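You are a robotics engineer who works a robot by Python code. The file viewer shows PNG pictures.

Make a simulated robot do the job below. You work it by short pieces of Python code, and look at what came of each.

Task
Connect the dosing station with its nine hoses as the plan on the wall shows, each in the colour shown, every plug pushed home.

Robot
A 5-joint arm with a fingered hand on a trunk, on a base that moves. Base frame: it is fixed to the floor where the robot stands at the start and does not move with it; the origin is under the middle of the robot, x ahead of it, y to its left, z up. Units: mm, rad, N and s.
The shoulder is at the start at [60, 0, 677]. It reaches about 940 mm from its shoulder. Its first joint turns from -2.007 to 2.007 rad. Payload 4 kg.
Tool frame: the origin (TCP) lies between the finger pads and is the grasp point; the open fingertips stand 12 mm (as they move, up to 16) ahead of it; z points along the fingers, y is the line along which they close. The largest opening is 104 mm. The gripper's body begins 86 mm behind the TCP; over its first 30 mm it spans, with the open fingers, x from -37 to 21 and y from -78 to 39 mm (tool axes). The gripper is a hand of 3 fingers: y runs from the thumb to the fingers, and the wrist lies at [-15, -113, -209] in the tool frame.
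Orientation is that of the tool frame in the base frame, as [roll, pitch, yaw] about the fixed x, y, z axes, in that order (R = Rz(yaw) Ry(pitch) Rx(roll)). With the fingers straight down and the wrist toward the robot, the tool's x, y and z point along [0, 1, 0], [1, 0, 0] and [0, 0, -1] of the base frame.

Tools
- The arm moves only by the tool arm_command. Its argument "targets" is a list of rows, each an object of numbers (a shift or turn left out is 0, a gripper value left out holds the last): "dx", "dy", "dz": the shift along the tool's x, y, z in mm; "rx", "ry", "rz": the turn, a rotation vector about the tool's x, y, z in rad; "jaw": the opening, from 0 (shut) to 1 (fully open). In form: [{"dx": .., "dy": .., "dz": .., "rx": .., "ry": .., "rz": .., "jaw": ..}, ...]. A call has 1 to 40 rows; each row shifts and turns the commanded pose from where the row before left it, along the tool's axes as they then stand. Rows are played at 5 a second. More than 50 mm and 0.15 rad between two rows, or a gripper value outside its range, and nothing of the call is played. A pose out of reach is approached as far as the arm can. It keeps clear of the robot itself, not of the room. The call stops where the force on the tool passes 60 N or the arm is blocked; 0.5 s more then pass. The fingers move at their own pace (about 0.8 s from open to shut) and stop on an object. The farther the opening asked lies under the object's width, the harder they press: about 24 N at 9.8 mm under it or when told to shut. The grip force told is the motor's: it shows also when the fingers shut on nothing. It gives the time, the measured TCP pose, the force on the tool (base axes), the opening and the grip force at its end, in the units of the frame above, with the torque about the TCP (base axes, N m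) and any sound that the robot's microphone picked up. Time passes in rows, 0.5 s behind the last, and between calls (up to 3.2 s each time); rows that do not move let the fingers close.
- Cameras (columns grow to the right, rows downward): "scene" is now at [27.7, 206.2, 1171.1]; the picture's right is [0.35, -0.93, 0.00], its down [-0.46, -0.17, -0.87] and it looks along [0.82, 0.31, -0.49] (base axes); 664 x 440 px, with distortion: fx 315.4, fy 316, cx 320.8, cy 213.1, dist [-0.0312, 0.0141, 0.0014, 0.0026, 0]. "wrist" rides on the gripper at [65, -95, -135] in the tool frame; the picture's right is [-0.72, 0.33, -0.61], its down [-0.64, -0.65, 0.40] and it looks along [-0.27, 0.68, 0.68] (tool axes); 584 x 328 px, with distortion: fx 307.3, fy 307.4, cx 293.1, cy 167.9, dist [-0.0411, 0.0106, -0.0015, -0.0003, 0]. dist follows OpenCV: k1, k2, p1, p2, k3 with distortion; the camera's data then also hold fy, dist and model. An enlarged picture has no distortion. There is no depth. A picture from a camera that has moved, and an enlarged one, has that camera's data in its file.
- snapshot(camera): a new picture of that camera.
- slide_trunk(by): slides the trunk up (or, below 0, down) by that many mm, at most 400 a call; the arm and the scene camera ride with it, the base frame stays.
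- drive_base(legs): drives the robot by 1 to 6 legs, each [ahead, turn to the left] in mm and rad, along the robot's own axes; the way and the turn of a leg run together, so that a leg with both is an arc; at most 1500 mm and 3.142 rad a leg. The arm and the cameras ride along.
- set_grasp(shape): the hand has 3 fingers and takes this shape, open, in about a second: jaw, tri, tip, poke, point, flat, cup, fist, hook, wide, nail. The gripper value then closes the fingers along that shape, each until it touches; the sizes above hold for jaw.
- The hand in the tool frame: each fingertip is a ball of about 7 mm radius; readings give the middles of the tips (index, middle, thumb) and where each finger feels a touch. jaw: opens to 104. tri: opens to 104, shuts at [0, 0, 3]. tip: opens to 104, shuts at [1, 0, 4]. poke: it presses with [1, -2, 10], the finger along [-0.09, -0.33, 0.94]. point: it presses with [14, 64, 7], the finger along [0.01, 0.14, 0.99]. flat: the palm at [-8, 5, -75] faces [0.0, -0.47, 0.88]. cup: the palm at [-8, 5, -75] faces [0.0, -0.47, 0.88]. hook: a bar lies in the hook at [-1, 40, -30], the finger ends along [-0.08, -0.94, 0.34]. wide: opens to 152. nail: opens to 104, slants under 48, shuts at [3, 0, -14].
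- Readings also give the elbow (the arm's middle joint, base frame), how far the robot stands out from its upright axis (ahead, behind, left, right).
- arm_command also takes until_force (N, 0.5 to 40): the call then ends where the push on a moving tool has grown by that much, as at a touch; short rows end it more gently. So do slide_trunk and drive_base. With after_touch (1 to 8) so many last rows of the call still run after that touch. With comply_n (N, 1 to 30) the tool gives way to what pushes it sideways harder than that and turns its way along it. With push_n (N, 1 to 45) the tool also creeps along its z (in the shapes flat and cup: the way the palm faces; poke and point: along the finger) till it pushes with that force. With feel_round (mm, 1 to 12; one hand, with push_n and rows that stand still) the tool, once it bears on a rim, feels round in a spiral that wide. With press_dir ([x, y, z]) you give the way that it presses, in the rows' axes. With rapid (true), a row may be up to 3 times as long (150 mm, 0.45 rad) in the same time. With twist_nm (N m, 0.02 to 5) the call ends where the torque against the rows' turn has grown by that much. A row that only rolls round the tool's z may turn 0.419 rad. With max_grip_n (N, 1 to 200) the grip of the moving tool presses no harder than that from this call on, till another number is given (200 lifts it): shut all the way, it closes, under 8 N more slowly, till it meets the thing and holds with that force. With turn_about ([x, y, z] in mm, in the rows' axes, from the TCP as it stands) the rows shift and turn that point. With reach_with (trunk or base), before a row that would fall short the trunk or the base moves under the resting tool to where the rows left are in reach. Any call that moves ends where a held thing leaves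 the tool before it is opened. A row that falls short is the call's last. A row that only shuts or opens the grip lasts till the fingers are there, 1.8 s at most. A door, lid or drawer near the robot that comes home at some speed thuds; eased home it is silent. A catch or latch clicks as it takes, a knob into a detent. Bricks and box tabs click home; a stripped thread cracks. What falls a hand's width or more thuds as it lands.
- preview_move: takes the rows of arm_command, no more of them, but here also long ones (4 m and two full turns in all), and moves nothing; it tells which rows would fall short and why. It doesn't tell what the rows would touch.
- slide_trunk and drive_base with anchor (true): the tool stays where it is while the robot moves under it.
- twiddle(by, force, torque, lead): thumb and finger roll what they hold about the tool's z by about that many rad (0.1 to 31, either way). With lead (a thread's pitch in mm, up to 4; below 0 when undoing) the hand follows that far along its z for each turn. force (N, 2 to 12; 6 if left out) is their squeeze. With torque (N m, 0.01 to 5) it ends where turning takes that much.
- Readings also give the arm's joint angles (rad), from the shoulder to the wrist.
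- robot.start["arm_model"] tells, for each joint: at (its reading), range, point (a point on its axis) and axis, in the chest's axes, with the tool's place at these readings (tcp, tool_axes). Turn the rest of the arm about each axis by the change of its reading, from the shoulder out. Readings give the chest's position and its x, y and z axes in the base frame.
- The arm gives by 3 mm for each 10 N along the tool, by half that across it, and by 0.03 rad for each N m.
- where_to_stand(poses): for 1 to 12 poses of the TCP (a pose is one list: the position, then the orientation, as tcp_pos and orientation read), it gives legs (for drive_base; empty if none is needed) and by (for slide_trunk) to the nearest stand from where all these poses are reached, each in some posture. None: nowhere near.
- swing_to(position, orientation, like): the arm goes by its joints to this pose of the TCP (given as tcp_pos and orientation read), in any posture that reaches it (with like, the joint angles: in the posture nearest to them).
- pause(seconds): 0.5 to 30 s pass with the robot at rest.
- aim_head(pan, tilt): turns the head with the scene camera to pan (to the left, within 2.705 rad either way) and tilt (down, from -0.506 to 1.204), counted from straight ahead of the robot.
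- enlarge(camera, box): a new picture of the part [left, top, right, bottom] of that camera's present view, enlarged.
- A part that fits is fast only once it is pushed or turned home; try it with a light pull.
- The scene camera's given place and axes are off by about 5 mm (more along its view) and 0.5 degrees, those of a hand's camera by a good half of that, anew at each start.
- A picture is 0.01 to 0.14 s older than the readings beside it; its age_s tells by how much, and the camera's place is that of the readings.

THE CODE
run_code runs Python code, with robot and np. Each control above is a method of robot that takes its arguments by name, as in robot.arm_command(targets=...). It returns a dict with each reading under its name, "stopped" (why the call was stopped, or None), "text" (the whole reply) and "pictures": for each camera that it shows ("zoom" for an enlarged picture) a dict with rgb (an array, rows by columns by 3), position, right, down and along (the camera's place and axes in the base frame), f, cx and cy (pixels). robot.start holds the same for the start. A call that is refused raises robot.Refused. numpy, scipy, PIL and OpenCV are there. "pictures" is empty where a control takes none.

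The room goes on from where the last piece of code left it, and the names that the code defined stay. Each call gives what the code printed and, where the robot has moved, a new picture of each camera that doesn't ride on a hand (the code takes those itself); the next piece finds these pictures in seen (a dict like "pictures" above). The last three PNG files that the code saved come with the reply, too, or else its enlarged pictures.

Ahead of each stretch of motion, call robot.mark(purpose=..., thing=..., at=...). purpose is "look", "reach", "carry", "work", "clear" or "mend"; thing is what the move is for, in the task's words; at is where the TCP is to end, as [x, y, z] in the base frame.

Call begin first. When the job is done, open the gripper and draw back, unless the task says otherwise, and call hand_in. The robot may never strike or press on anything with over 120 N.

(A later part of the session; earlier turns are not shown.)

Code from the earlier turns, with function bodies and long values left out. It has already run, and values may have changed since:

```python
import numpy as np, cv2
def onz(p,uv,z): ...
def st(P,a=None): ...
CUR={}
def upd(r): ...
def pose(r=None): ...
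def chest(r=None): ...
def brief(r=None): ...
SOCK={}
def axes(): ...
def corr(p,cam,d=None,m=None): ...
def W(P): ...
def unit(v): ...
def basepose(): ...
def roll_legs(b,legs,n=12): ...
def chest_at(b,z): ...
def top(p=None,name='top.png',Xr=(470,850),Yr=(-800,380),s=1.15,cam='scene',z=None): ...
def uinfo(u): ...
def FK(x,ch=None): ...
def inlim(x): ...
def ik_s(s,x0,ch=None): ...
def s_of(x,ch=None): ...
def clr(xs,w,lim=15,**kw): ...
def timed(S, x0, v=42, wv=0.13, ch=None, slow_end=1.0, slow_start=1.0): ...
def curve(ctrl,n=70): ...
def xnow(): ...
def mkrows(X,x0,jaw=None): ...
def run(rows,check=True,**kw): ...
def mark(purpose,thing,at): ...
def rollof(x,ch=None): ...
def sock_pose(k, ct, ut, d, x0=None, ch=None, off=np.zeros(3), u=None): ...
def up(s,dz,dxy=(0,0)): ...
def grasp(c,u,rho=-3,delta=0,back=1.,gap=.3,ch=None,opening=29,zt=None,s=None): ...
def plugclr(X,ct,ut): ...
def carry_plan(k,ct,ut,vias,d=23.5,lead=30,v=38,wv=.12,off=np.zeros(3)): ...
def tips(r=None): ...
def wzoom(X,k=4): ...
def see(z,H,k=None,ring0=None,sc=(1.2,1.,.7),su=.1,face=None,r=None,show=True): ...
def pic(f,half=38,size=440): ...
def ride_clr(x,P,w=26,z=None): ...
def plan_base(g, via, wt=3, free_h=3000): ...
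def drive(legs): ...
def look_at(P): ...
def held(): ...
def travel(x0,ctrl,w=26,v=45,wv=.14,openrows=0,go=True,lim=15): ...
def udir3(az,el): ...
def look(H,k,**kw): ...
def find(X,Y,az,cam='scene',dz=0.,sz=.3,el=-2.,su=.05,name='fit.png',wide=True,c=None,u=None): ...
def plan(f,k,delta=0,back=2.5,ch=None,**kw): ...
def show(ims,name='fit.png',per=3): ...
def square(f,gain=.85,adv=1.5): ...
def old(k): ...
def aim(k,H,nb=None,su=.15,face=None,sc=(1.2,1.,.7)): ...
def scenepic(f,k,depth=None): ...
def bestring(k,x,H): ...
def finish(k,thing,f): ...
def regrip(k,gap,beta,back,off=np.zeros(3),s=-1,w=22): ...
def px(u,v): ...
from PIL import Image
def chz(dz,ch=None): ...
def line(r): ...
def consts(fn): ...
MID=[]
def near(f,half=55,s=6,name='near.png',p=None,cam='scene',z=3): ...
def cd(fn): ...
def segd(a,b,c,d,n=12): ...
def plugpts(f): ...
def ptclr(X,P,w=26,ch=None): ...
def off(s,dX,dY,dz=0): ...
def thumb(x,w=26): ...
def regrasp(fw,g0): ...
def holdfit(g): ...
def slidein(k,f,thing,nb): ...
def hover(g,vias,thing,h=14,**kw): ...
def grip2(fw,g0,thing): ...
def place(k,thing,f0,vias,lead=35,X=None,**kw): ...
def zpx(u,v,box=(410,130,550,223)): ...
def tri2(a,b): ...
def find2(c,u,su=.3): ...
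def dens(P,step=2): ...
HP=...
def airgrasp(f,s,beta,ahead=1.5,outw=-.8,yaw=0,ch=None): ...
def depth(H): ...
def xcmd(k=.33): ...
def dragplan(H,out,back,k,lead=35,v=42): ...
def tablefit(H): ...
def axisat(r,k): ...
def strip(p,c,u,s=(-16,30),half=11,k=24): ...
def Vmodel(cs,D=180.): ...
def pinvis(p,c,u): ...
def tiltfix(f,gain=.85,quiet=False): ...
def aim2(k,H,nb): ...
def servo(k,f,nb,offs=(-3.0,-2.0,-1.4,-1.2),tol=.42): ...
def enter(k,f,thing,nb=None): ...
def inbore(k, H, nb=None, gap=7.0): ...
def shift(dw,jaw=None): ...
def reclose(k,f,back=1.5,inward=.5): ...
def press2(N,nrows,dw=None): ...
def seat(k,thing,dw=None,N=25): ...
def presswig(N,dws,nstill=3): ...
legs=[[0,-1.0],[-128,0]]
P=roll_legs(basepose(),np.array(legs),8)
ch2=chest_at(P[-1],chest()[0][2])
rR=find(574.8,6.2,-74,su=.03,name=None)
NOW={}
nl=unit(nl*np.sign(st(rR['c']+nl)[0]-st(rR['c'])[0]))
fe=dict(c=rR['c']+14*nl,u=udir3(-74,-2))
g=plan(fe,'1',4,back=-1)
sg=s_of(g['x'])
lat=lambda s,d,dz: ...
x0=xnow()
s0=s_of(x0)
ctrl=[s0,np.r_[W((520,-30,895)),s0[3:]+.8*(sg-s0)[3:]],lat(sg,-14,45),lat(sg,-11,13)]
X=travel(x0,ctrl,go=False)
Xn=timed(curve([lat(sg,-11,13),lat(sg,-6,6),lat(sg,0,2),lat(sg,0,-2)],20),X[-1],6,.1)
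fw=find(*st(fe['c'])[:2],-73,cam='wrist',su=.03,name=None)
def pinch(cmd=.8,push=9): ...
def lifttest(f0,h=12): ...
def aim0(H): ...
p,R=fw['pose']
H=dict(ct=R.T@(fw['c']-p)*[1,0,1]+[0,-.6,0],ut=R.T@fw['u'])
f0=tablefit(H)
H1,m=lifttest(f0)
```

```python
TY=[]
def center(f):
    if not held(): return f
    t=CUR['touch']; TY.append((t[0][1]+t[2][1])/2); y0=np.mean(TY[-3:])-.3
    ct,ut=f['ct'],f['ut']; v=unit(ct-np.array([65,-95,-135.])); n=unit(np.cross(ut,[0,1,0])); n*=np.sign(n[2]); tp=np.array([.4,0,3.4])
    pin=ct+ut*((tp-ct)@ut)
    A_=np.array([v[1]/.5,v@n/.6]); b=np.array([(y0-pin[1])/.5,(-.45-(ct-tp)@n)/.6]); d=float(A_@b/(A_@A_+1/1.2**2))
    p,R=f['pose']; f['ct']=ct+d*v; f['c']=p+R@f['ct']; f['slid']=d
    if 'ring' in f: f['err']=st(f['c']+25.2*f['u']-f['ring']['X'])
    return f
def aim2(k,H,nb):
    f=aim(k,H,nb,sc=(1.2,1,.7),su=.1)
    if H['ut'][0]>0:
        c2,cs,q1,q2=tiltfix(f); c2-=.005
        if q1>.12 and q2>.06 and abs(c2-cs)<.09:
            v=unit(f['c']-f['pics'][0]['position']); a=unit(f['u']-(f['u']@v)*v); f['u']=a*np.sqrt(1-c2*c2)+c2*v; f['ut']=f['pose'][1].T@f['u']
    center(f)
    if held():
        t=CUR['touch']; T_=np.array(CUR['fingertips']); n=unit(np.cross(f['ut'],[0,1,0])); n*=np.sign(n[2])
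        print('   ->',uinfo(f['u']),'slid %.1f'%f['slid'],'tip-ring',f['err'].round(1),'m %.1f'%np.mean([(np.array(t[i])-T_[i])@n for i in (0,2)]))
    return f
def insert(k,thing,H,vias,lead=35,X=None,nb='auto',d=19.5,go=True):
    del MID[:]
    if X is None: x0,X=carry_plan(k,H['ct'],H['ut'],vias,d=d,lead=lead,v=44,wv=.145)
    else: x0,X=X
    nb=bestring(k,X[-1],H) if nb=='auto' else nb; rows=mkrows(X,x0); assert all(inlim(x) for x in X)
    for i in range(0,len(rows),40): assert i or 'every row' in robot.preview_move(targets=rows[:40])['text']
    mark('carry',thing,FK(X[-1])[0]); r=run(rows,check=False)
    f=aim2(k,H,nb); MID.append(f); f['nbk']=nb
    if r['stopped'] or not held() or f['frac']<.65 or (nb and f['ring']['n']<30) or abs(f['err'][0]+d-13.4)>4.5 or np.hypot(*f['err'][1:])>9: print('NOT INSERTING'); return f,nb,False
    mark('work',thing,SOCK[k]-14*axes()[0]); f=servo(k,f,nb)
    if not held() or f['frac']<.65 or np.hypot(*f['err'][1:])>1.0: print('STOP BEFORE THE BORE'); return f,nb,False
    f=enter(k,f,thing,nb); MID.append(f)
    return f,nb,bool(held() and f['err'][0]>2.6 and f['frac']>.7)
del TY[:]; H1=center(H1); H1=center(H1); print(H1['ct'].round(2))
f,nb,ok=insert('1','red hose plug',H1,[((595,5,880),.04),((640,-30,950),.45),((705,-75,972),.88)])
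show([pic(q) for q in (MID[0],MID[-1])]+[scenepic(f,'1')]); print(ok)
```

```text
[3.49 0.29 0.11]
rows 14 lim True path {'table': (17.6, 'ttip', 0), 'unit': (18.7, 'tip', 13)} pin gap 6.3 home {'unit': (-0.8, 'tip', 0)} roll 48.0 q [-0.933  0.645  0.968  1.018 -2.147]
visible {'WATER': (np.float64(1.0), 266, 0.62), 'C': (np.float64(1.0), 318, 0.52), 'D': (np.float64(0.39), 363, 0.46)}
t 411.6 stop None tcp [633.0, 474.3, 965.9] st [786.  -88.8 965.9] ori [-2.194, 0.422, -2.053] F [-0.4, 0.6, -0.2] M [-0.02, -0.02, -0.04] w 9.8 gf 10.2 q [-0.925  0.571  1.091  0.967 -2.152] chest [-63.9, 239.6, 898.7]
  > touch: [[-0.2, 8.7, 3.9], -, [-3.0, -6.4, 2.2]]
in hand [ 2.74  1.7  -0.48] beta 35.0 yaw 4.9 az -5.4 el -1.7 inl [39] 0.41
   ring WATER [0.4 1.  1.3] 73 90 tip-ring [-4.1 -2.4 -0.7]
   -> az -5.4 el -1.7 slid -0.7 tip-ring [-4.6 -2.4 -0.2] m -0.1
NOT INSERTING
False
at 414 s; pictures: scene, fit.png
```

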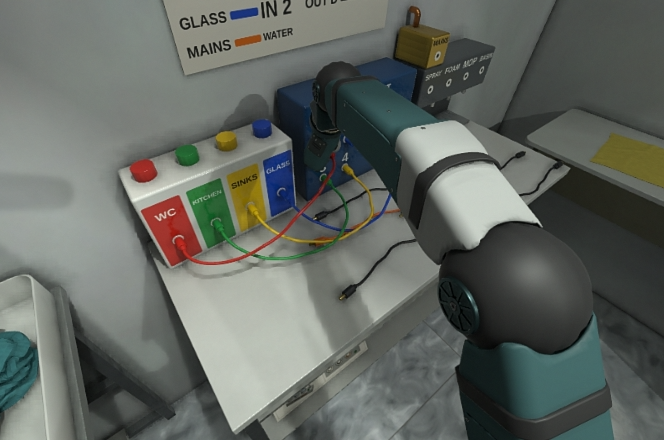

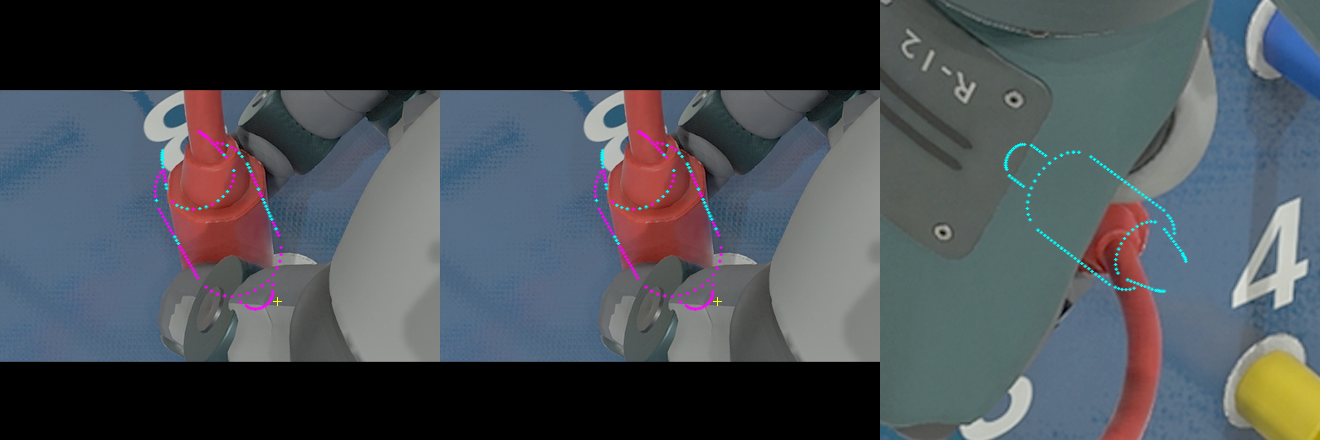

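```python
import contextlib
def widefit(H,z=None):
    p,R=pose(); z=z or wzoom(p+R@H['ct'],4); s=np.sign(H['ut'][0]); tp=np.array([.4,H['ct'][1],3.4]); best=None
    n0=unit(np.cross(H['ut'],[0,1,0])); n0*=np.sign(n0[2]); ah=(tp-H['ct'])@H['ut']; b0=np.degrees(np.arcsin(H['ut'][2])); y0=np.degrees(np.arcsin(H['ut'][1]))
    for db,dy in ((0,0),(10,-8),(20,-15),(10,8),(20,0),(-10,-8),(-10,8),(0,-16),(30,-10),(10,-22)):
        b,y=np.radians([b0+db,y0+dy]); ut=np.array([s*np.cos(b)*np.cos(y),np.sin(y),np.sin(b)*np.cos(y)]); n=unit(np.cross(ut,[0,1,0])); n*=np.sign(n[2])
        f=see(z,dict(ct=tp-ah*ut-.45*n,ut=ut),None,sc=(1.2,1,.7),su=.2,show=False)
        if best is None or f['frac']*f['inl'][0]>best['frac']*best['inl'][0]: best=f
        if f['frac']>.92: break
    print('   wide',best['ct'].round(1),'beta %.1f yaw %.1f'%(np.degrees(np.arcsin(best['ut'][2])),np.degrees(np.arcsin(best['ut'][1]))),uinfo(best['u']),best['inl'],round(best['frac'],2)); return best
upd(robot.snapshot(camera='wrist')) if False else None
Hw=widefit(H1); f=aim2('1',Hw,'WATER'); show([pic(f)])
```

```text
wide [ 0.2  0.4 -1.5] beta 65.1 yaw -4.8 az -35.1 el -14.5 [94] 0.99
in hand [ 0.08  0.21 -1.64] beta 68.4 yaw -5.8 az -38.1 el -15.5 inl [90] 0.98
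   ring WATER [0.4 1.  1.3] 73 90 tip-ring [ -8.5 -14.5  -3.8]
   -> az -38.1 el -15.5 slid 0.9 tip-ring [ -7.8 -14.5  -4.4] m 0.1
at 420 s; pictures: fit.png
```

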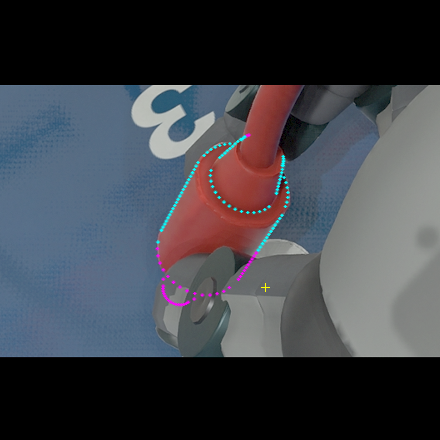

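```python
H=f
legs=[[135,-.25],[135,.25]]; P=roll_legs(basepose(),np.array(legs),8); ch2=chest_at(P[-1],chest()[0][2]); print(np.round(P[-1],2),np.array(P)[:,0].max())
x0=xnow(); s0=s_of(x0); sv=np.r_[W((578,195,892)),2.36,-0.85]
ctrl=[s0,np.r_[W((740,-60,968)),s0[3:]+.12*(sv-s0)[3:]],np.r_[W((630,60,940)),s0[3:]+.7*(sv-s0)[3:]],sv]
X=timed(curve(ctrl,90),x0,44,.145); print(len(X),all(inlim(x) for x in X),X[-1].round(2),clr(X,14,20),plugclr(X,H['ct'],H['ut']),ride_clr(X[-1],P),[st(FK(X[-1],chest_at(b,898.7))[0]).round().tolist() for b in P[::4]])
assert all(inlim(x) for x in X)
mark('mend','red hose plug',FK(X[-1],ch2)[0]); run(mkrows(X,x0)); tips()
if held(): drive(legs)
print(held()); Hw=widefit(H); show([pic(Hw)])
```

```text
[173.02 -45.34  -1.24] 173.0243285071098
13 True [-1.35 -0.17  2.3   0.23 -0.85] {} 14.2 {'table': (59, 'tip')} [[578.0, 195.0, 892.0], [589.0, 73.0, 892.0], [586.0, -50.0, 892.0], [609.0, -61.0, 892.0], [633.0, -69.0, 892.0]]
t 424.1 stop None tcp [288.3, 536.6, 891.0] st [577.8 192.9 891. ] ori [-3.076, 0.559, 3.119] F [-0.8, 0.4, -0.8] M [-0.05, -0.03, 0.0] w 3.2 gf 10.5 q [-1.349 -0.171  2.302  0.23  -0.853] chest [-63.9, 239.6, 898.7]
  > touch: [-, [-7.4, 1.0, -32.9], -]
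   tips [4.9, -10.8, -4.3] [-5.8, 4.6, -3.5] mid [-8.9, -1.4, -58.7]
False
   wide [1.1 0.1 0.3] beta 57.6 yaw 9.2 az -38.2 el -26.9 [10] 0.36
at 425 s; pictures: scene, fit.png
```

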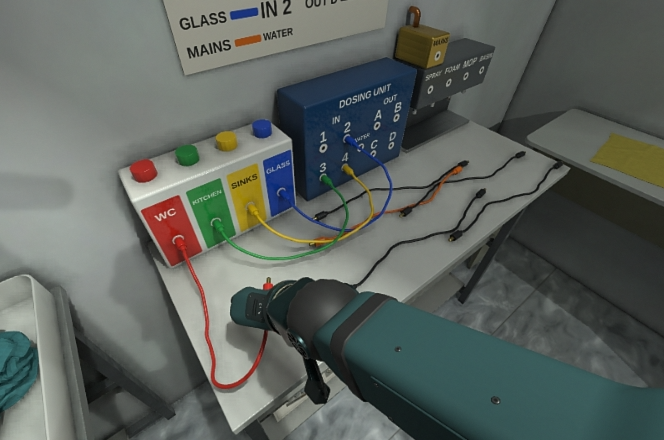

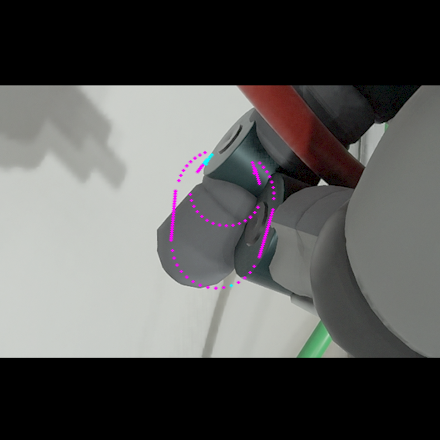

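```python
z=robot.enlarge(camera='scene',box=[190,255,370,375])['pictures']['zoom']; Image.fromarray(np.clip(255*(z['rgb']/255.)**.75,0,255).astype(np.uint8)).resize((1100,730),Image.LANCZOS).save('z.png')
w=robot.snapshot(camera='wrist')['pictures']['wrist']; Image.fromarray(np.clip(255*(w['rgb']/255.)**.7,0,255).astype(np.uint8)).resize((1168,656),Image.LANCZOS).save('w.png')
print(px(268,283))
```

```text
[660.056 160.84  829.676]
at 425 s; pictures: z.png, w.png
```

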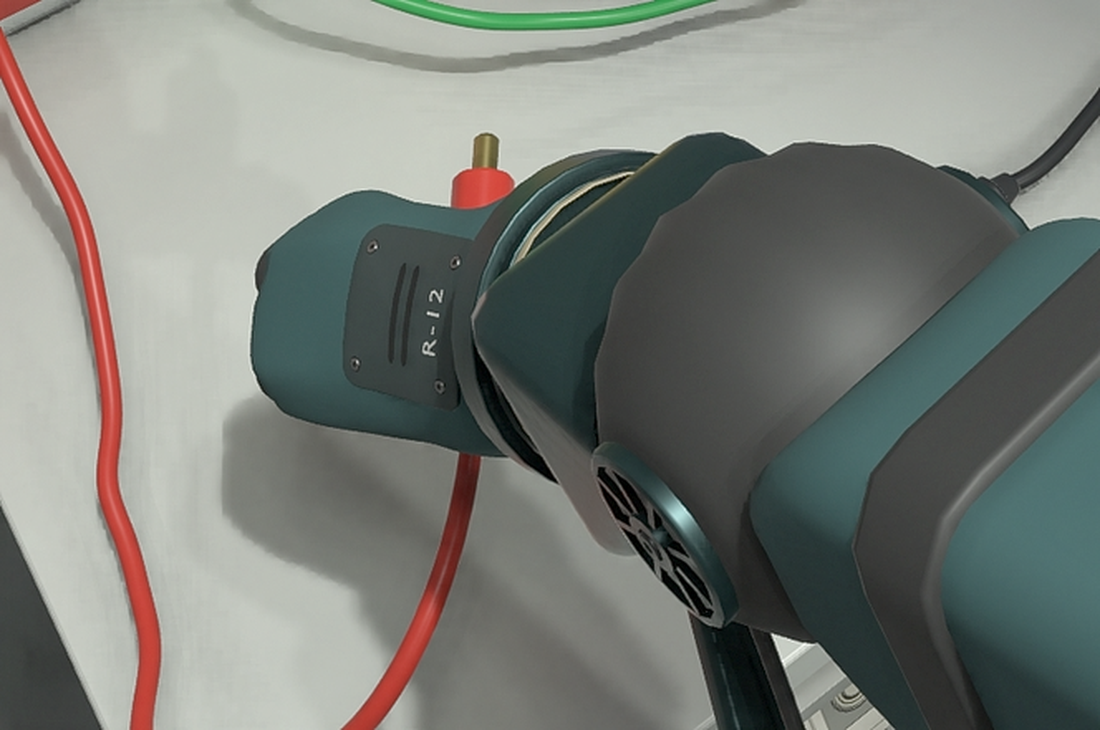

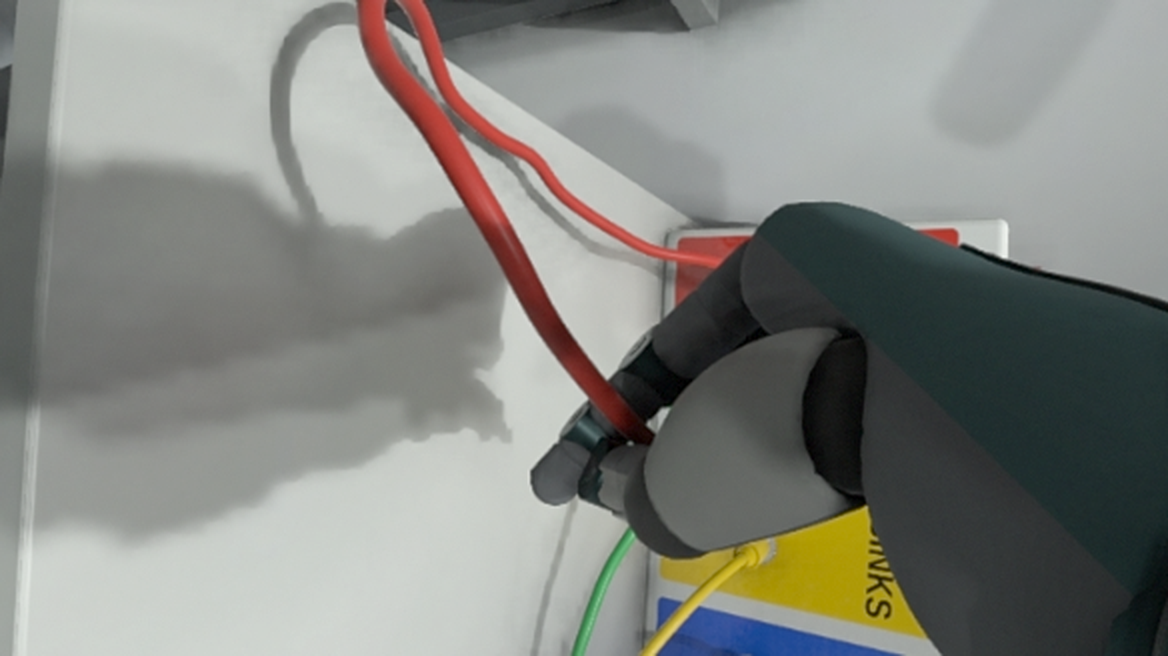

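```python
gl=grasp(W((600,52,829.7)),udir3(-70,0),delta=0,back=0,gap=0,opening=24,s=-1); sl=s_of(gl['x']); print(gl['x'].round(2),gl['beta'])
x0=xnow(); s0=s_of(x0)
X=timed(curve([s0,up(sl,45),up(sl,5)],40),x0,30,.14); print(len(X),all(inlim(x) for x in X),ptclr(X,plugpts(NOW['k3L']),0))
assert all(inlim(x) for x in X)
mark('mend','red hose plug',sl[:3]); run(mkrows(X,x0)); tips()
run([dict(jaw=36/104)],check=False)
x0=xnow(); s0=s_of(x0); sv=np.r_[W((590,175,890)),2.36,-0.3]
X=timed(curve([s0,up(s0,45),sv],40),x0,40,.14); print(X[-1].round(2)); assert all(inlim(x) for x in X)
run(mkrows(X,x0,27))
top(Xr=(480,850),Yr=(-400,340),s=1.6)
```

```text
[-1.03  0.03  2.28  0.04 -0.72] 27.8
10 True (14.9, 'tprox', 9)
t 427.2 stop None tcp [398.8, 450.9, 839.9] st [599.5  54.8 839.9] ori [-3.14, 0.484, 2.683] F [-0.7, 0.2, -0.2] M [0.0, 0.0, 0.0] w 0.0 gf 10.9 q [-1.038  0.01   2.276  0.072 -0.723] chest [-63.9, 239.6, 898.7]
   tips [4.4, -7.5, -1.2] [-5.6, 3.7, -2.6] mid [-8.9, -1.4, -58.7]
t 428.5 stop None tcp [398.8, 451.2, 839.8] st [599.7  55.  839.8] ori [-3.14, 0.486, 2.683] F [-0.4, -0.3, -0.4] M [0.03, 0.0, 0.02] w 34.6 gf 0.1 q [-1.038  0.012  2.274  0.072 -0.723] chest [-63.9, 239.6, 898.7]
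  > mean force: [-0.27, 0.11, -0.41]
[-1.26 -0.13  2.26  0.23 -0.3 ]
t 430.4 stop None tcp [308.1, 531.3, 889.2] st [588.6 175.5 889.2] ori [3.022, 0.213, 2.561] F [0.7, 0.7, -0.3] M [0.02, 0.02, -0.01] w 29.2 gf 0.0 q [-1.258 -0.133  2.267  0.22  -0.3  ] chest [-64.0, 239.6, 898.7]
at 430 s; pictures: scene, top.png
```

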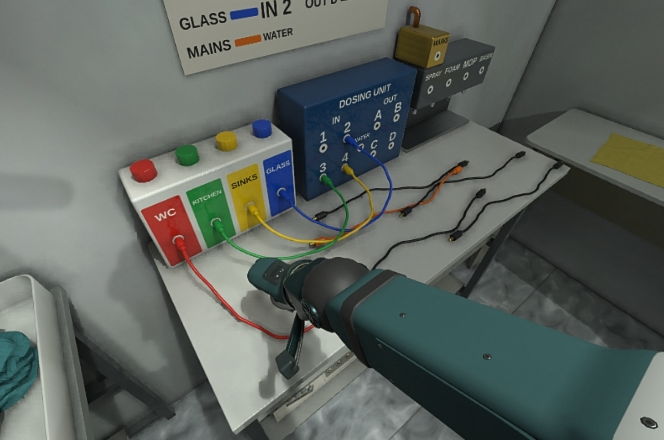

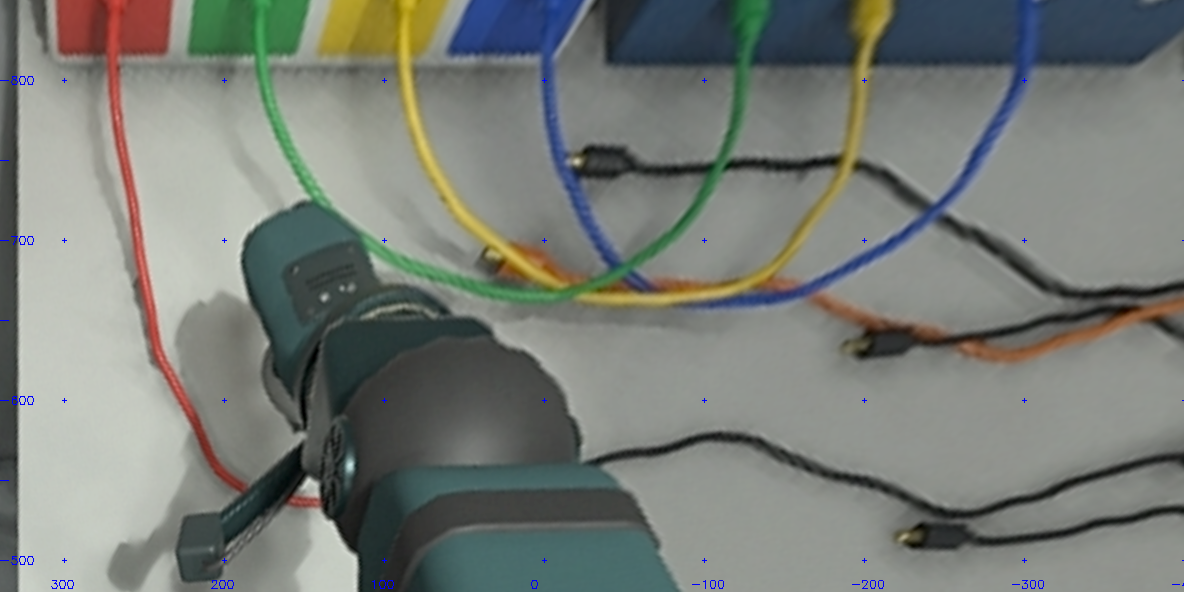

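```python
legs,P=plan_base([192,-200,np.radians(-52)],np.radians(-85)); ch2=chest_at(P[-1],chest()[0][2]); x=xnow()
print(ride_clr(x,P),min(ptclr(x,np.vstack(list(HP.values())),26,chest_at(b,898))[0] for b in P),st(FK(x,ch2)[0]).round())
fe=dict(c=W((584,8,829.7)),u=udir3(-72,-2))
g=grasp(fe['c'],fe['u'],back=0,gap=0,opening=26,ch=ch2,s=-1); print(g['x'].round(2),g['beta'],g['ok'])
for az in (-40,-30,-22):
    g=grasp(W((612,-12,829.7)),udir3(az,0),back=0,gap=0,opening=26,ch=ch2,s=-1); xs,e=sock_pose('1',g['ct'],g['ut'],0,ch=ch2); print(az,g['x'].round(2),g['beta'],g['ok'],'| home',xs.round(2),rollof(xs,ch2).round(),clr(xs,14,20,ch=ch2),ptclr(xs,HP['blue'],14,ch2))
for k,s_ in (('k1R','SPRAY'),('oR','MAINS'),('k3R','FOAM')):
    print(k,end=' '); plan(old(k),s_,4,back=-1,ch=ch2)
```

```text
legs [[0.0, -0.23], [372.89, 0.0], [0.0, 0.56]] end [ 155. -153.] -52.0 X 118.0 155.0
{'table': (53, 'ttip')} 13.1 [614. -40. 889.]
[-1.35 -0.02  2.29  0.22  0.16] -3.5 True
-40 [-1.34  0.    2.28  0.13 -0.56] 20.6 True | home [-1.15  0.55  1.04  1.26 -1.54] 35.0 {'unit': (2.5, 'ttip', 0)} (54.0, 'ttip', 0)
-30 [-1.36 -0.02  2.35 -0.   -0.78] 30.6 True | home [-1.15  0.42  1.27  1.02 -1.65] 35.0 {'unit': (2.5, 'ttip', 0)} (54.3, 'ttip', 0)
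-22 [-1.38 -0.04  2.45 -0.19 -0.97] 41.2 True | home [-1.15  0.31  1.47  0.78 -1.77] 36.0 {'unit': (2.6, 'ttip', 0)} (53.7, 'tdist', 0)
k1R grasp [-0.367  0.312  1.901  0.155 -0.688] s -1.0 beta 28.5 True {'table': (0.1, 'ttip', 0)} | home [-0.58   0.524  1.009  1.194 -2.242] True roll 49.0 {'disp': (-2.4, 'ttip', 0), 'mains': (9.8, 'tprox', 0)}
oR grasp [-0.467  0.195  2.153 -0.124 -0.956] s -1.0 beta 41.7 True {'table': (0.3, 'ttip', 0)} | home [-0.583  0.394  1.032  1.121 -2.448] True roll 57.0 {'disp': (19.8, 'tip', 0), 'mains': (-2.3, 'ttip', 0)}
k3R grasp [-0.433 -0.115  2.446  0.009 -0.755] s -1.0 beta 32.1 True {'table': (0.2, 'ttip', 0)} | home [-0.467  0.57   0.968  1.116 -2.421] True roll 54.0 {'disp': (-2.4, 'ttip', 0)}
at 430 s; pictures: none, as the robot has not moved
```

```python
mark('reach','red hose plug',FK(x,ch2)[0]); drive(legs)
upd(robot.aim_head(**look_at(W([680,-170,880]))))
rR=find(574,6,-76,su=.03,name=None); show([rR['im'],cv2.resize(near(rR),(440,440))])
```

```text
t 435.4 stop None tcp [482.2, 382.8, 888.5] st [613.5 -52.  888.5] ori [3.021, 0.209, 2.877] F [0.8, -0.7, -0.5] M [-0.01, -0.02, -0.04] w 25.2 gf 0.1 q [-1.26  -0.133  2.269  0.218 -0.298] chest [219.2, -10.2, 899.8]
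base [ 153. -158.] -52.8 J1 [ 189. -206.]
plug [570.6   2.7 829.7] az -76.9 el -0.4 [140] 1.0 shift [-3.4 -3.3  0. ]
at 436 s; pictures: scene, fit.png
```

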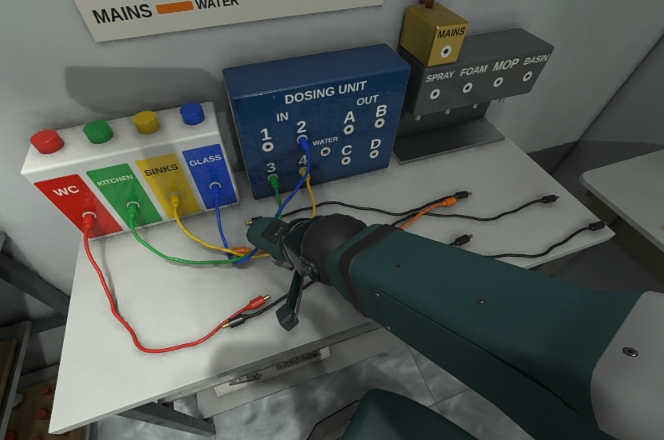

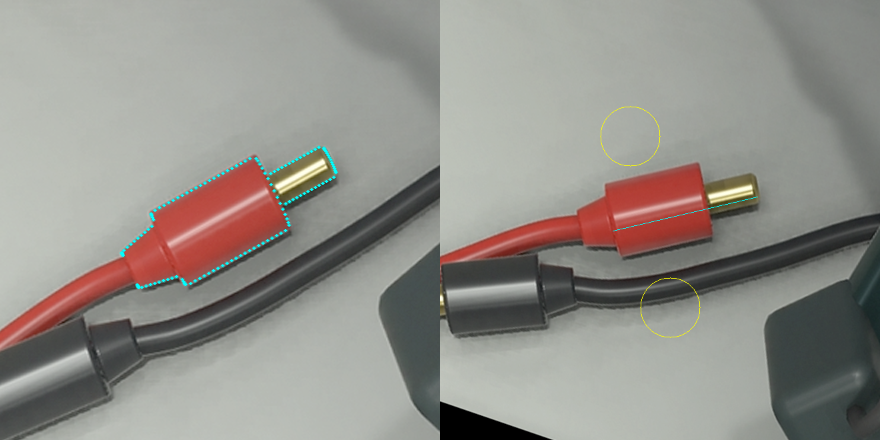

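```python
def sideways(f):
    nl=unit(np.cross([0,0,1],f['u'])); return nl*np.sign(nl@axes()[0])
nl=sideways(rR); fe=dict(c=rR['c']+15.5*nl,u=udir3(-72,-2))
g=grasp(fe['c'],fe['u'],back=2.5,gap=0,opening=26,s=-1); sg=s_of(g['x']); print(g['x'].round(2),g['beta'],g['ok'])
lat=lambda s,d,dz: np.r_[s[:3]+d*nl+[0,0,dz],s[3:]]
x0=xnow(); s0=s_of(x0)
ctrl=[s0,lat(sg,-12,55),lat(sg,-12.5,13)]
X=travel(x0,ctrl,w=27,go=False); print(ptclr(X,plugpts(rR)),ptclr(X,plugpts(NOW['k3L'])))
Xn=timed(curve([lat(sg,-12.5,13),lat(sg,-7,6),lat(sg,0,2),lat(sg,0,-2)],20),X[-1],6,.1); print(ptclr(Xn,plugpts(NOW['k3L'])))
assert all(inlim(x) for x in X)
mark('reach','red hose plug',sg[:3]); travel(x0,ctrl,w=27)
run(mkrows(Xn,X[-1]),until_force=4)
fw=find(*st(fe['c']-5*nl)[:2],-71,cam='wrist',su=.03,name=None); show([fw['im'],cv2.resize(near(fw),(440,440))])
p,R=fw['pose']; print((R.T@(fw['c']-p)).round(1),(R.T@fw['u']).round(2))
```

```text
[-1.37 -0.    2.27  0.22  0.17] -3.8 True
rows 7 lim True {'table': (11.7, 'ttip', 6)}
(3.3, 'ttip', 6) (16.9, 'ttip', 6)
(14.5, 'ttip', 3)
rows 7 lim True {'table': (11.7, 'ttip', 6)}
t 438.2 stop None tcp [413.6, 396.9, 842.2] st [573.2   5.3 842.2] ori [-3.142, -0.101, 2.646] F [-0.6, 0.4, 1.0] M [0.01, 0.0, 0.03] w 29.1 gf 0.0 q [-1.377 -0.056  2.293  0.251  0.168] chest [219.2, -10.2, 899.8]
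t 439.9 stop stopped in row 6: the force on the tool changed by as much as was asked; the commanded pose now lies on the row's line, as far along as the tool got tcp [417.4, 404.0, 837.5] st [580.8   7.9 837.5] ori [-3.141, -0.1, 2.646] F [-1.1, -0.6, 3.2] M [-0.08, 0.07, 0.01] w 28.5 gf 0.1 q [-1.374 -0.019  2.272  0.237  0.164] chest [219.1, -10.2, 899.8]
plug [575.5   2.3 829.7] az -75.2 el 3.0 [51] 0.85 shift [-5.3 -2.7  0. ]
[-1.4 -7.5  6.4] [-0.99 -0.06 -0.15]
at 440 s; pictures: scene, fit.png
```

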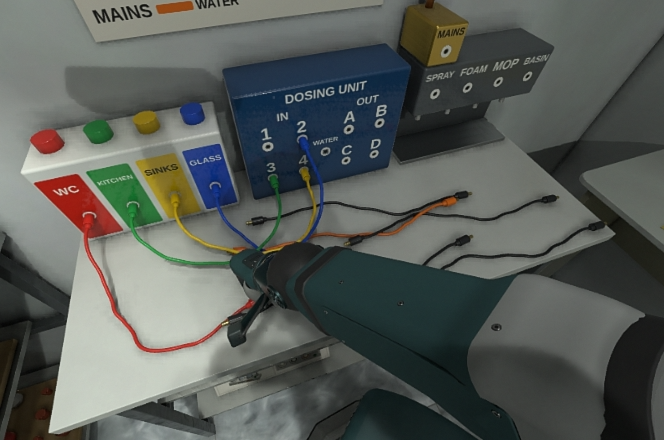

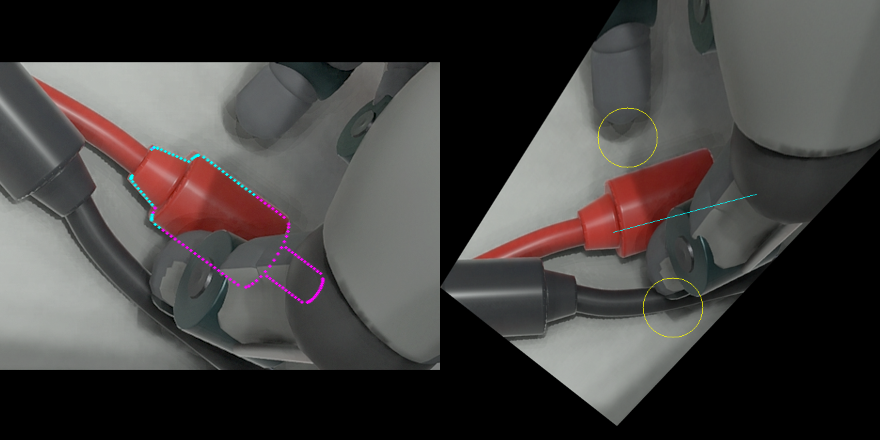

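```python
x0=xnow(); s0=s_of(x0); se=lat(sg,3,0); se[2]=831.8
Xn=timed(curve([s0,np.r_[se[:2]-2*nl[:2],s0[2]+1.5,se[3:]],np.r_[se[:2],s0[2]-1,se[3:]],se],20),x0,5,.1)
run(mkrows(Xn,xcmd()),until_force=4); print(CUR.get('touch'))
fw=find(*st(fe['c']-2*nl)[:2],-71,cam='wrist',su=.03,name=None); show([fw['im'],cv2.resize(near(fw),(440,440))])
p,R=fw['pose']; print((R.T@(fw['c']-p)).round(1),(R.T@fw['u']).round(2))
```

```text
t 441.4 stop None tcp [423.7, 410.8, 831.2] st [590.1   8.5 831.2] ori [3.139, -0.103, 2.635] F [0.4, 0.4, 0.0] M [-0.02, 0.03, 0.03] w 27.7 gf 0.1 q [-1.365  0.009  2.257  0.22   0.169] chest [219.2, -10.1, 899.8]
None
plug [585.3   6.9 829.7] az -65.7 el -0.2 [75] 0.97 shift [1.5 1.2 0. ]
[ 1.1 -5.5  2.5] [-0.99  0.12 -0.1 ]
at 441 s; pictures: scene, fit.png
```

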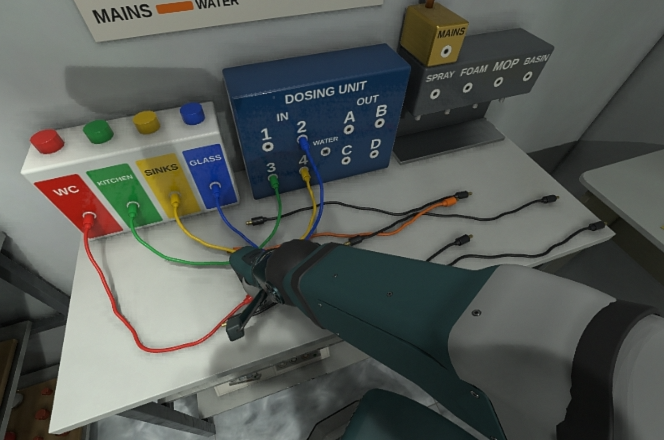

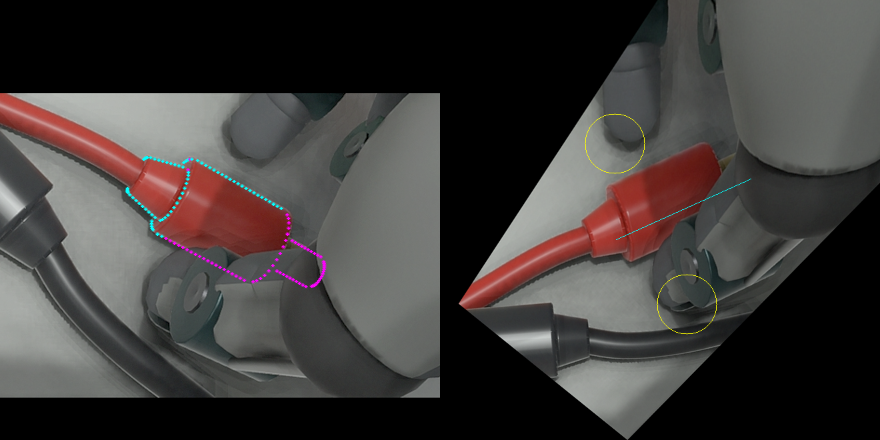

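```python
p,R=pose(); dn=[float(v) for v in R.T@[0,0,-1]]
r=run([dict(),dict(),dict(),dict(jaw=0),dict()],check=False,push_n=9,press_dir=dn,max_grip_n=200); tips()
if r['gripper_force']<15: upd(robot.pause(seconds=.5)); brief()
def tablefit(H):
    p,R=pose(); c=p+R@H['ct']; u=R@H['ut']; S=st(c); az=np.degrees(np.arctan2(*(np.array(axes())@u)[[1,0]]))
    ft=find(S[0],S[1],az,cam='wrist',su=.04,name=None)
    p,R=ft['pose']; ft['ct']=R.T@(ft['c']-p); ft['ut']=ut=R.T@ft['u']
    n=unit(np.cross(ut,[0,1,0])); n*=np.sign(n[2]); tp=np.array([.4,-.5,3.4])
    print('   ct',np.round(ft['ct'],1),'beta',round(np.degrees(np.arcsin(ut[2])),1),'yaw',round(np.degrees(np.arcsin(ut[1])),1),'ahead',round((tp-ft['ct'])@ut,1),'outward',round((ft['ct']-tp)@n,2))
    return ft
f0=tablefit(dict(ct=np.array([1.3,-.3,2.]),ut=unit(np.array([-.99,.1,-.08])))); show([f0['im']])
```

```text
t 443.9 stop None tcp [423.6, 411.8, 831.4] st [590.7   9.3 831.4] ori [3.133, -0.106, 2.636] F [0.1, 0.6, 6.7] M [0.02, 0.0, -0.01] w 8.8 gf 24.0 q [-1.367  0.012  2.258  0.211  0.169] chest [219.1, -10.4, 899.8]
  > mean force: [-0.71, -1.25, 8.07]
  > touch: [[0.8, 7.2, 5.5], -, [0.4, -11.0, 4.4]]
   tips [0.7, 11.1, 3.9] [-0.1, -14.8, 2.6] mid [-8.9, -3.4, -52.6]
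plug [588.7   7.7 829.7] az -65.3 el 0.5 [73] 0.96 shift [-1.3 -2.9  0. ]
   ct [ 0.9 -1.9  2.3] beta -6.3 yaw 7.2 ahead 0.6 outward -1.12
at 444 s; pictures: scene, fit.png
```

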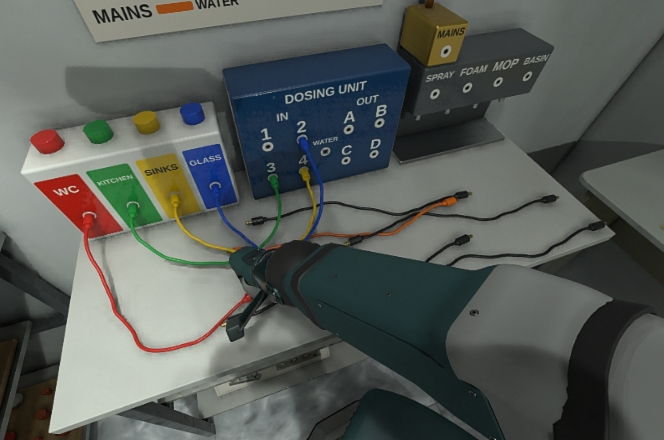

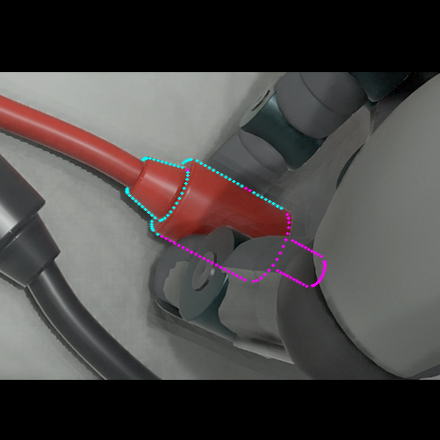

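```python
def pivotpath(P1,az1,s_,lift=12,zgap=.6,v=14,wv=.13):
    x0=xnow(); s0=s_of(x0); p,R=FK(x0); P0=st(p+R@np.array([.4,-.5,3.4])); yv=np.array(axes())@R[:,1]
    az0=np.degrees(np.arctan2(yv[1],yv[0]))+90*s_; az0=(az0+180)%360-180; S=[]
    for a in np.linspace(0,1,14):
        g=grasp(W((*(P0[:2]+a*(np.array(P1)-P0[:2])),829.7)),udir3(az0+a*(az1-az0),0),back=0,gap=0,opening=26,s=s_); s=s_of(g['x'])
        s[2]=831.6+1.0*np.clip((abs(g['beta'])-5)/25,0,1)+zgap; S.append(s)
    S=np.array(S); S+=np.outer(np.linspace(1,0,14)**2,np.r_[(s0-S[0])[:2],0,(s0-S[0])[3:]])
    X=list(timed(curve(S,60),x0,v,wv))
    if lift: X+=[ik_s(up(S[-1],3),X[-1]),ik_s(up(S[-1],lift),X[-1])]
    print('pivot az %.0f -> %.0f beta %.0f rows %d'%(az0,az1,g['beta'],len(X)),all(inlim(x) for x in X),np.round(X[-1],2)); return np.array(X),g
X,g=pivotpath((610,-10),-25,-1); assert all(inlim(x) for x in X)
mark('carry','red hose plug',SOCK['1']-33*axes()[0]); run(mkrows(X,xcmd())); tips()
b=np.radians(g['beta']-6); ut=unit(np.array([-np.cos(b),-.05,np.sin(b)])); n=np.array([np.sin(b),0,np.cos(b)])
Hw=widefit(dict(ct=np.array([.4,-.8,3.4])-.6*ut-.8*n,ut=ut)); del TY[:]; center(Hw); depth(Hw); show([pic(Hw)])
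```

```text
pivot az -72 -> -25 beta 36 rows 15 True [-1.4  -0.04  2.37 -0.05 -0.87]
t 446.9 stop stopped in row 13: the held thing left the tool; the commanded pose is now the measured one tcp [448.1, 410.1, 831.6] st [607.4  -8.7 831.6] ori [-3.141, 0.584, -2.852] F [0.4, 0.4, 2.6] M [-0.04, -0.04, -0.01] w 4.1 gf 23.6 q [-1.396 -0.014  2.368 -0.051 -0.833] chest [219.1, -10.3, 899.9]
  > touch: [-, -, [-3.8, -8.9, -20.4]]
  > stopped in row 13: the held thing left the tool; the commanded pose is now the measured one
   tips [3.6, 1.1, 2.2] [-1.2, -6.0, 1.6] mid [-8.8, -1.9, -59.6]
   wide [ 1.3 -0.2  2.2] beta 59.5 yaw 6.8 az -19.2 el -26.5 [23] 0.64
Traceback (most recent call last):
  File "code187", line 14, in <module>
    Hw=widefit(dict(ct=np.array([.4,-.8,3.4])-.6*ut-.8*n,ut=ut)); del TY[:]; center(Hw); depth(Hw); show([pic(Hw)])
                                                                                         ~~~~~^^^^
  File "code138", line 6, in depth
    m=[float((np.array(t[i])-T_[i])@n) for i in (0,2)]
              ~~~~~~~~~~~~~~^~~~~~
TypeError: unsupported operand type(s) for -: 'NoneType' and 'float'
at 447 s; pictures: scene, 815_zoom.png
```

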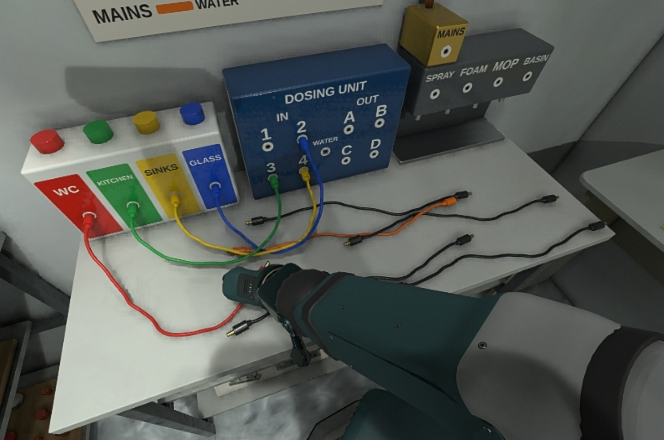

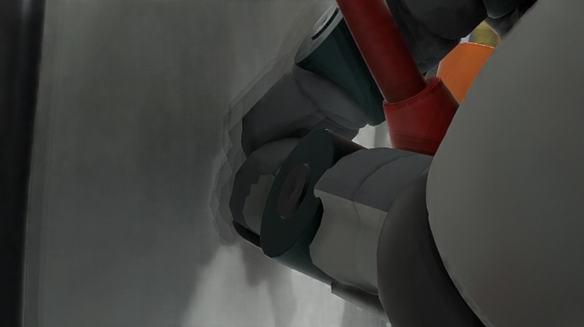

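```python
for b in (0,5,10,15,20):
    br=np.radians(b); ut=np.array([-np.cos(br),0,np.sin(br)]); ct=np.array([.4,-.5,3.4])+1.0*ut
    xs,e=sock_pose('1',ct,ut,6.5); print(b,xs.round(2),inlim(xs),rollof(xs).round(),clr(xs,14,25),clr(xs,14,25,skip=('ttip','tip','tdist','dist','tprox','mid')),bestring('1',xs,dict(ct=ct,ut=ut)))
for P_,az in (((607,5),-52),((620,20),-42),((630,28),-36)):
    g=grasp(W((*P_,829.7)),udir3(az,0),back=0,gap=0,opening=26,s=-1); print(P_,az,g['x'].round(2),g['beta'],g['ok'])
```

```text
visible {}
0 [-1.17  1.01  0.21  1.89 -1.33] True 37.0 {'bottles': (2.6, 'palm', 0), 'unit': (-8.5, 'palm', 0)} {'bottles': (2.6, 'palm', 0), 'unit': (-8.5, 'palm', 0)} None
visible {}
5 [-1.17  0.86  0.51  1.71 -1.38] True 36.0 {'bottles': (4.3, 'palm', 0), 'unit': (-4.5, 'palm', 0)} {'bottles': (4.3, 'palm', 0), 'unit': (-4.5, 'palm', 0)} None
visible {}
10 [-1.17  0.72  0.75  1.53 -1.43] True 35.0 {'bottles': (11.4, 'palm', 0), 'unit': (5.7, 'wrist', 0)} {'bottles': (11.4, 'palm', 0), 'unit': (5.7, 'wrist', 0)} None
visible {}
15 [-1.17  0.63  0.91  1.39 -1.48] True 35.0 {'bottles': (18.6, 'palm', 0), 'unit': (9.8, 'ttip', 0)} {'bottles': (18.6, 'palm', 0), 'unit': (10.3, 'm2', 0)} None
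visible {}
20 [-1.17  0.55  1.05  1.26 -1.53] True 35.0 {'unit': (9.9, 'ttip', 0)} {'unit': (13.0, 'm2', 0)} None
(607, 5) -52 [-1.38  0.05  2.2   0.22 -0.26] 9.2 True
(620, 20) -42 [-1.41  0.09  2.17  0.19 -0.45] 16.0 True
(630, 28) -36 [-1.42  0.11  2.16  0.15 -0.57] 20.9 True
at 447 s; pictures: none, as the robot has not moved
```

```python
g=grasp(W((622,22,829.7)),udir3(-39,0),back=0,gap=0,opening=26,s=-1); sg=s_of(g['x']); sg[2]=833.2; print(g['beta'])
x0=xnow(); s0=s_of(x0); X=timed(curve([s0,up(s0,2),sg],20),x0,12,.12)
mark('mend','red hose plug',sg[:3]); run(mkrows(X,xcmd())+[dict(jaw=27/104)],check=False); print(CUR.get('touch'))
Image.fromarray(np.clip(255*(wzoom(pose()[0],2)['rgb']/255.)**.75,0,255).astype(np.uint8)).resize((1168,656),Image.LANCZOS).save('z.png')
```

```text
18.4
t 449.9 stop None tcp [437.9, 443.3, 832.4] st [622.7  22.4 832.4] ori [3.14, 0.325, -3.066] F [-0.7, 0.8, 0.5] M [0.03, -0.03, 0.0] w 27.9 gf 0.1 q [-1.415  0.093  2.171  0.166 -0.51 ] chest [219.2, -10.1, 899.8]
  > touch: [[2.8, 23.3, 13.1], -, [1.6, -24.1, 12.3]]
[[2.8, 23.3, 13.1], None, [1.6, -24.1, 12.3]]
at 450 s; pictures: scene, z.png
```

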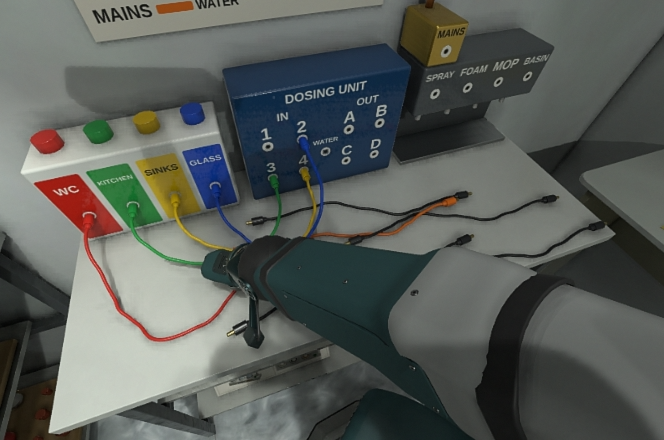

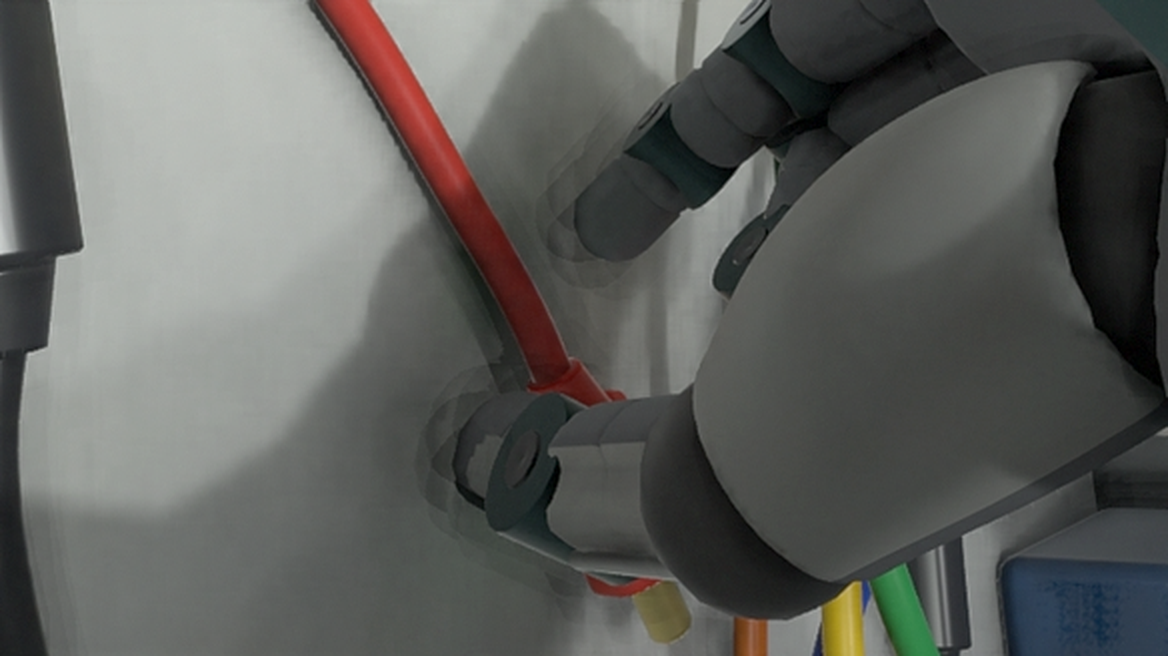

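```python
p_=corr(wzoom(pose()[0],2),'wrist')
for zz in (829.7,833,837):
    a=onz(p_,(553/2,380/2),zz); t_=onz(p_,(665/2,622/2),zz); print(zz,st(a).round(1),st(t_).round(1),np.linalg.norm(t_-a).round(1),uinfo(unit(t_-a)))
p,R=pose(); print(st(p+R@np.array([0,-22.5,3])).round(1),st(p+R@np.array([0,21,4])).round(1))
z=robot.enlarge(camera='scene',box=[195,235,305,308])['pictures']['zoom']; Image.fromarray(np.clip(255*(z['rgb']/255.)**.75,0,255).astype(np.uint8)).save('z.png')
```

```text
829.7 [621.6  13.5 829.7] [646.9 -23.3 829.7] 44.6 az -55.5 el 0.0
833 [617.4  13.6 833. ] [642.  -22.1 833. ] 43.3 az -55.5 el 0.0
837 [612.4  13.7 837. ] [636.  -20.6 837. ] 41.7 az -55.5 el 0.0
[609.3   4.3 829.5] [636.9  38.  828.6]
at 450 s; pictures: z.png
```

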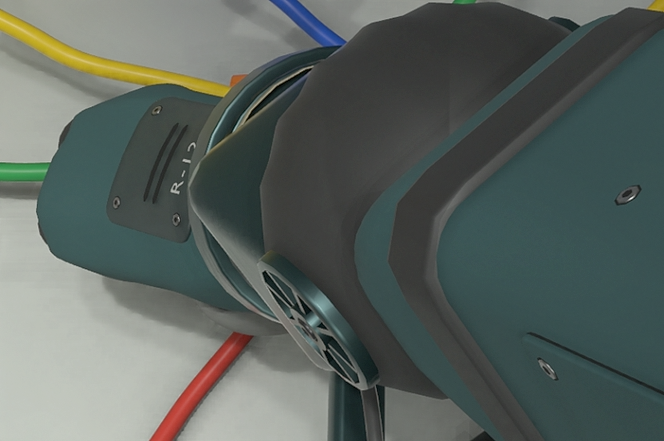

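```python
fe=dict(c=W((632.9,-3.0,829.7)),u=udir3(-55.5,-1))
g=grasp(fe['c'],fe['u'],delta=9,back=1.5,gap=0,opening=26,s=-1); sg=s_of(g['x']); print(g['x'].round(2),g['beta'])
x0=xnow(); s0=s_of(x0); sg[2]=s0[2]+1.0; nl=sideways(fe)
mid=s0+.35*(sg-s0); mid[:3]-=4*nl; mid2=s0+.8*(sg-s0); mid2[:3]-=2*nl
X=timed(curve([s0,mid,mid2,sg],20),x0,8,.1); print([ptclr(x,plugpts(fe),28)[:2] for x in X])
mark('reach','red hose plug',sg[:3]); run(mkrows(X,x0),until_force=5)
fw=find(632.9,-3,-55.5,cam='wrist',su=.03,name=None); show([fw['im'],cv2.resize(near(fw),(440,440))])
p,R=fw['pose']; print((R.T@(fw['c']-p)).round(1),(R.T@fw['u']).round(2))
```

```text
[-1.35  0.09  2.16  0.2  -0.41] 15.8
[(-0.1, 'ttip'), (-0.1, 'ttip'), (1.9, 'ttip'), (3.1, 'ttip'), (3.3, 'ttip'), (3.1, 'ttip'), (3.0, 'ttip')]
t 451.7 stop None tcp [459.1, 431.5, 832.2] st [630.1  -0.7 832.2] ori [-3.14, 0.255, 3.086] F [-1.0, 0.0, 0.6] M [0.03, 0.01, -0.01] w 26.4 gf 0.0 q [-1.358  0.089  2.162  0.204 -0.41 ] chest [219.2, -10.1, 899.8]
plug [626.2  -5.8 829.7] az -56.9 el -1.6 [77] 0.93 shift [-6.7 -2.8 -0. ]
[ 1.6 -4.9  2.2] [-0.94 -0.18  0.28]
at 452 s; pictures: scene, fit.png
```

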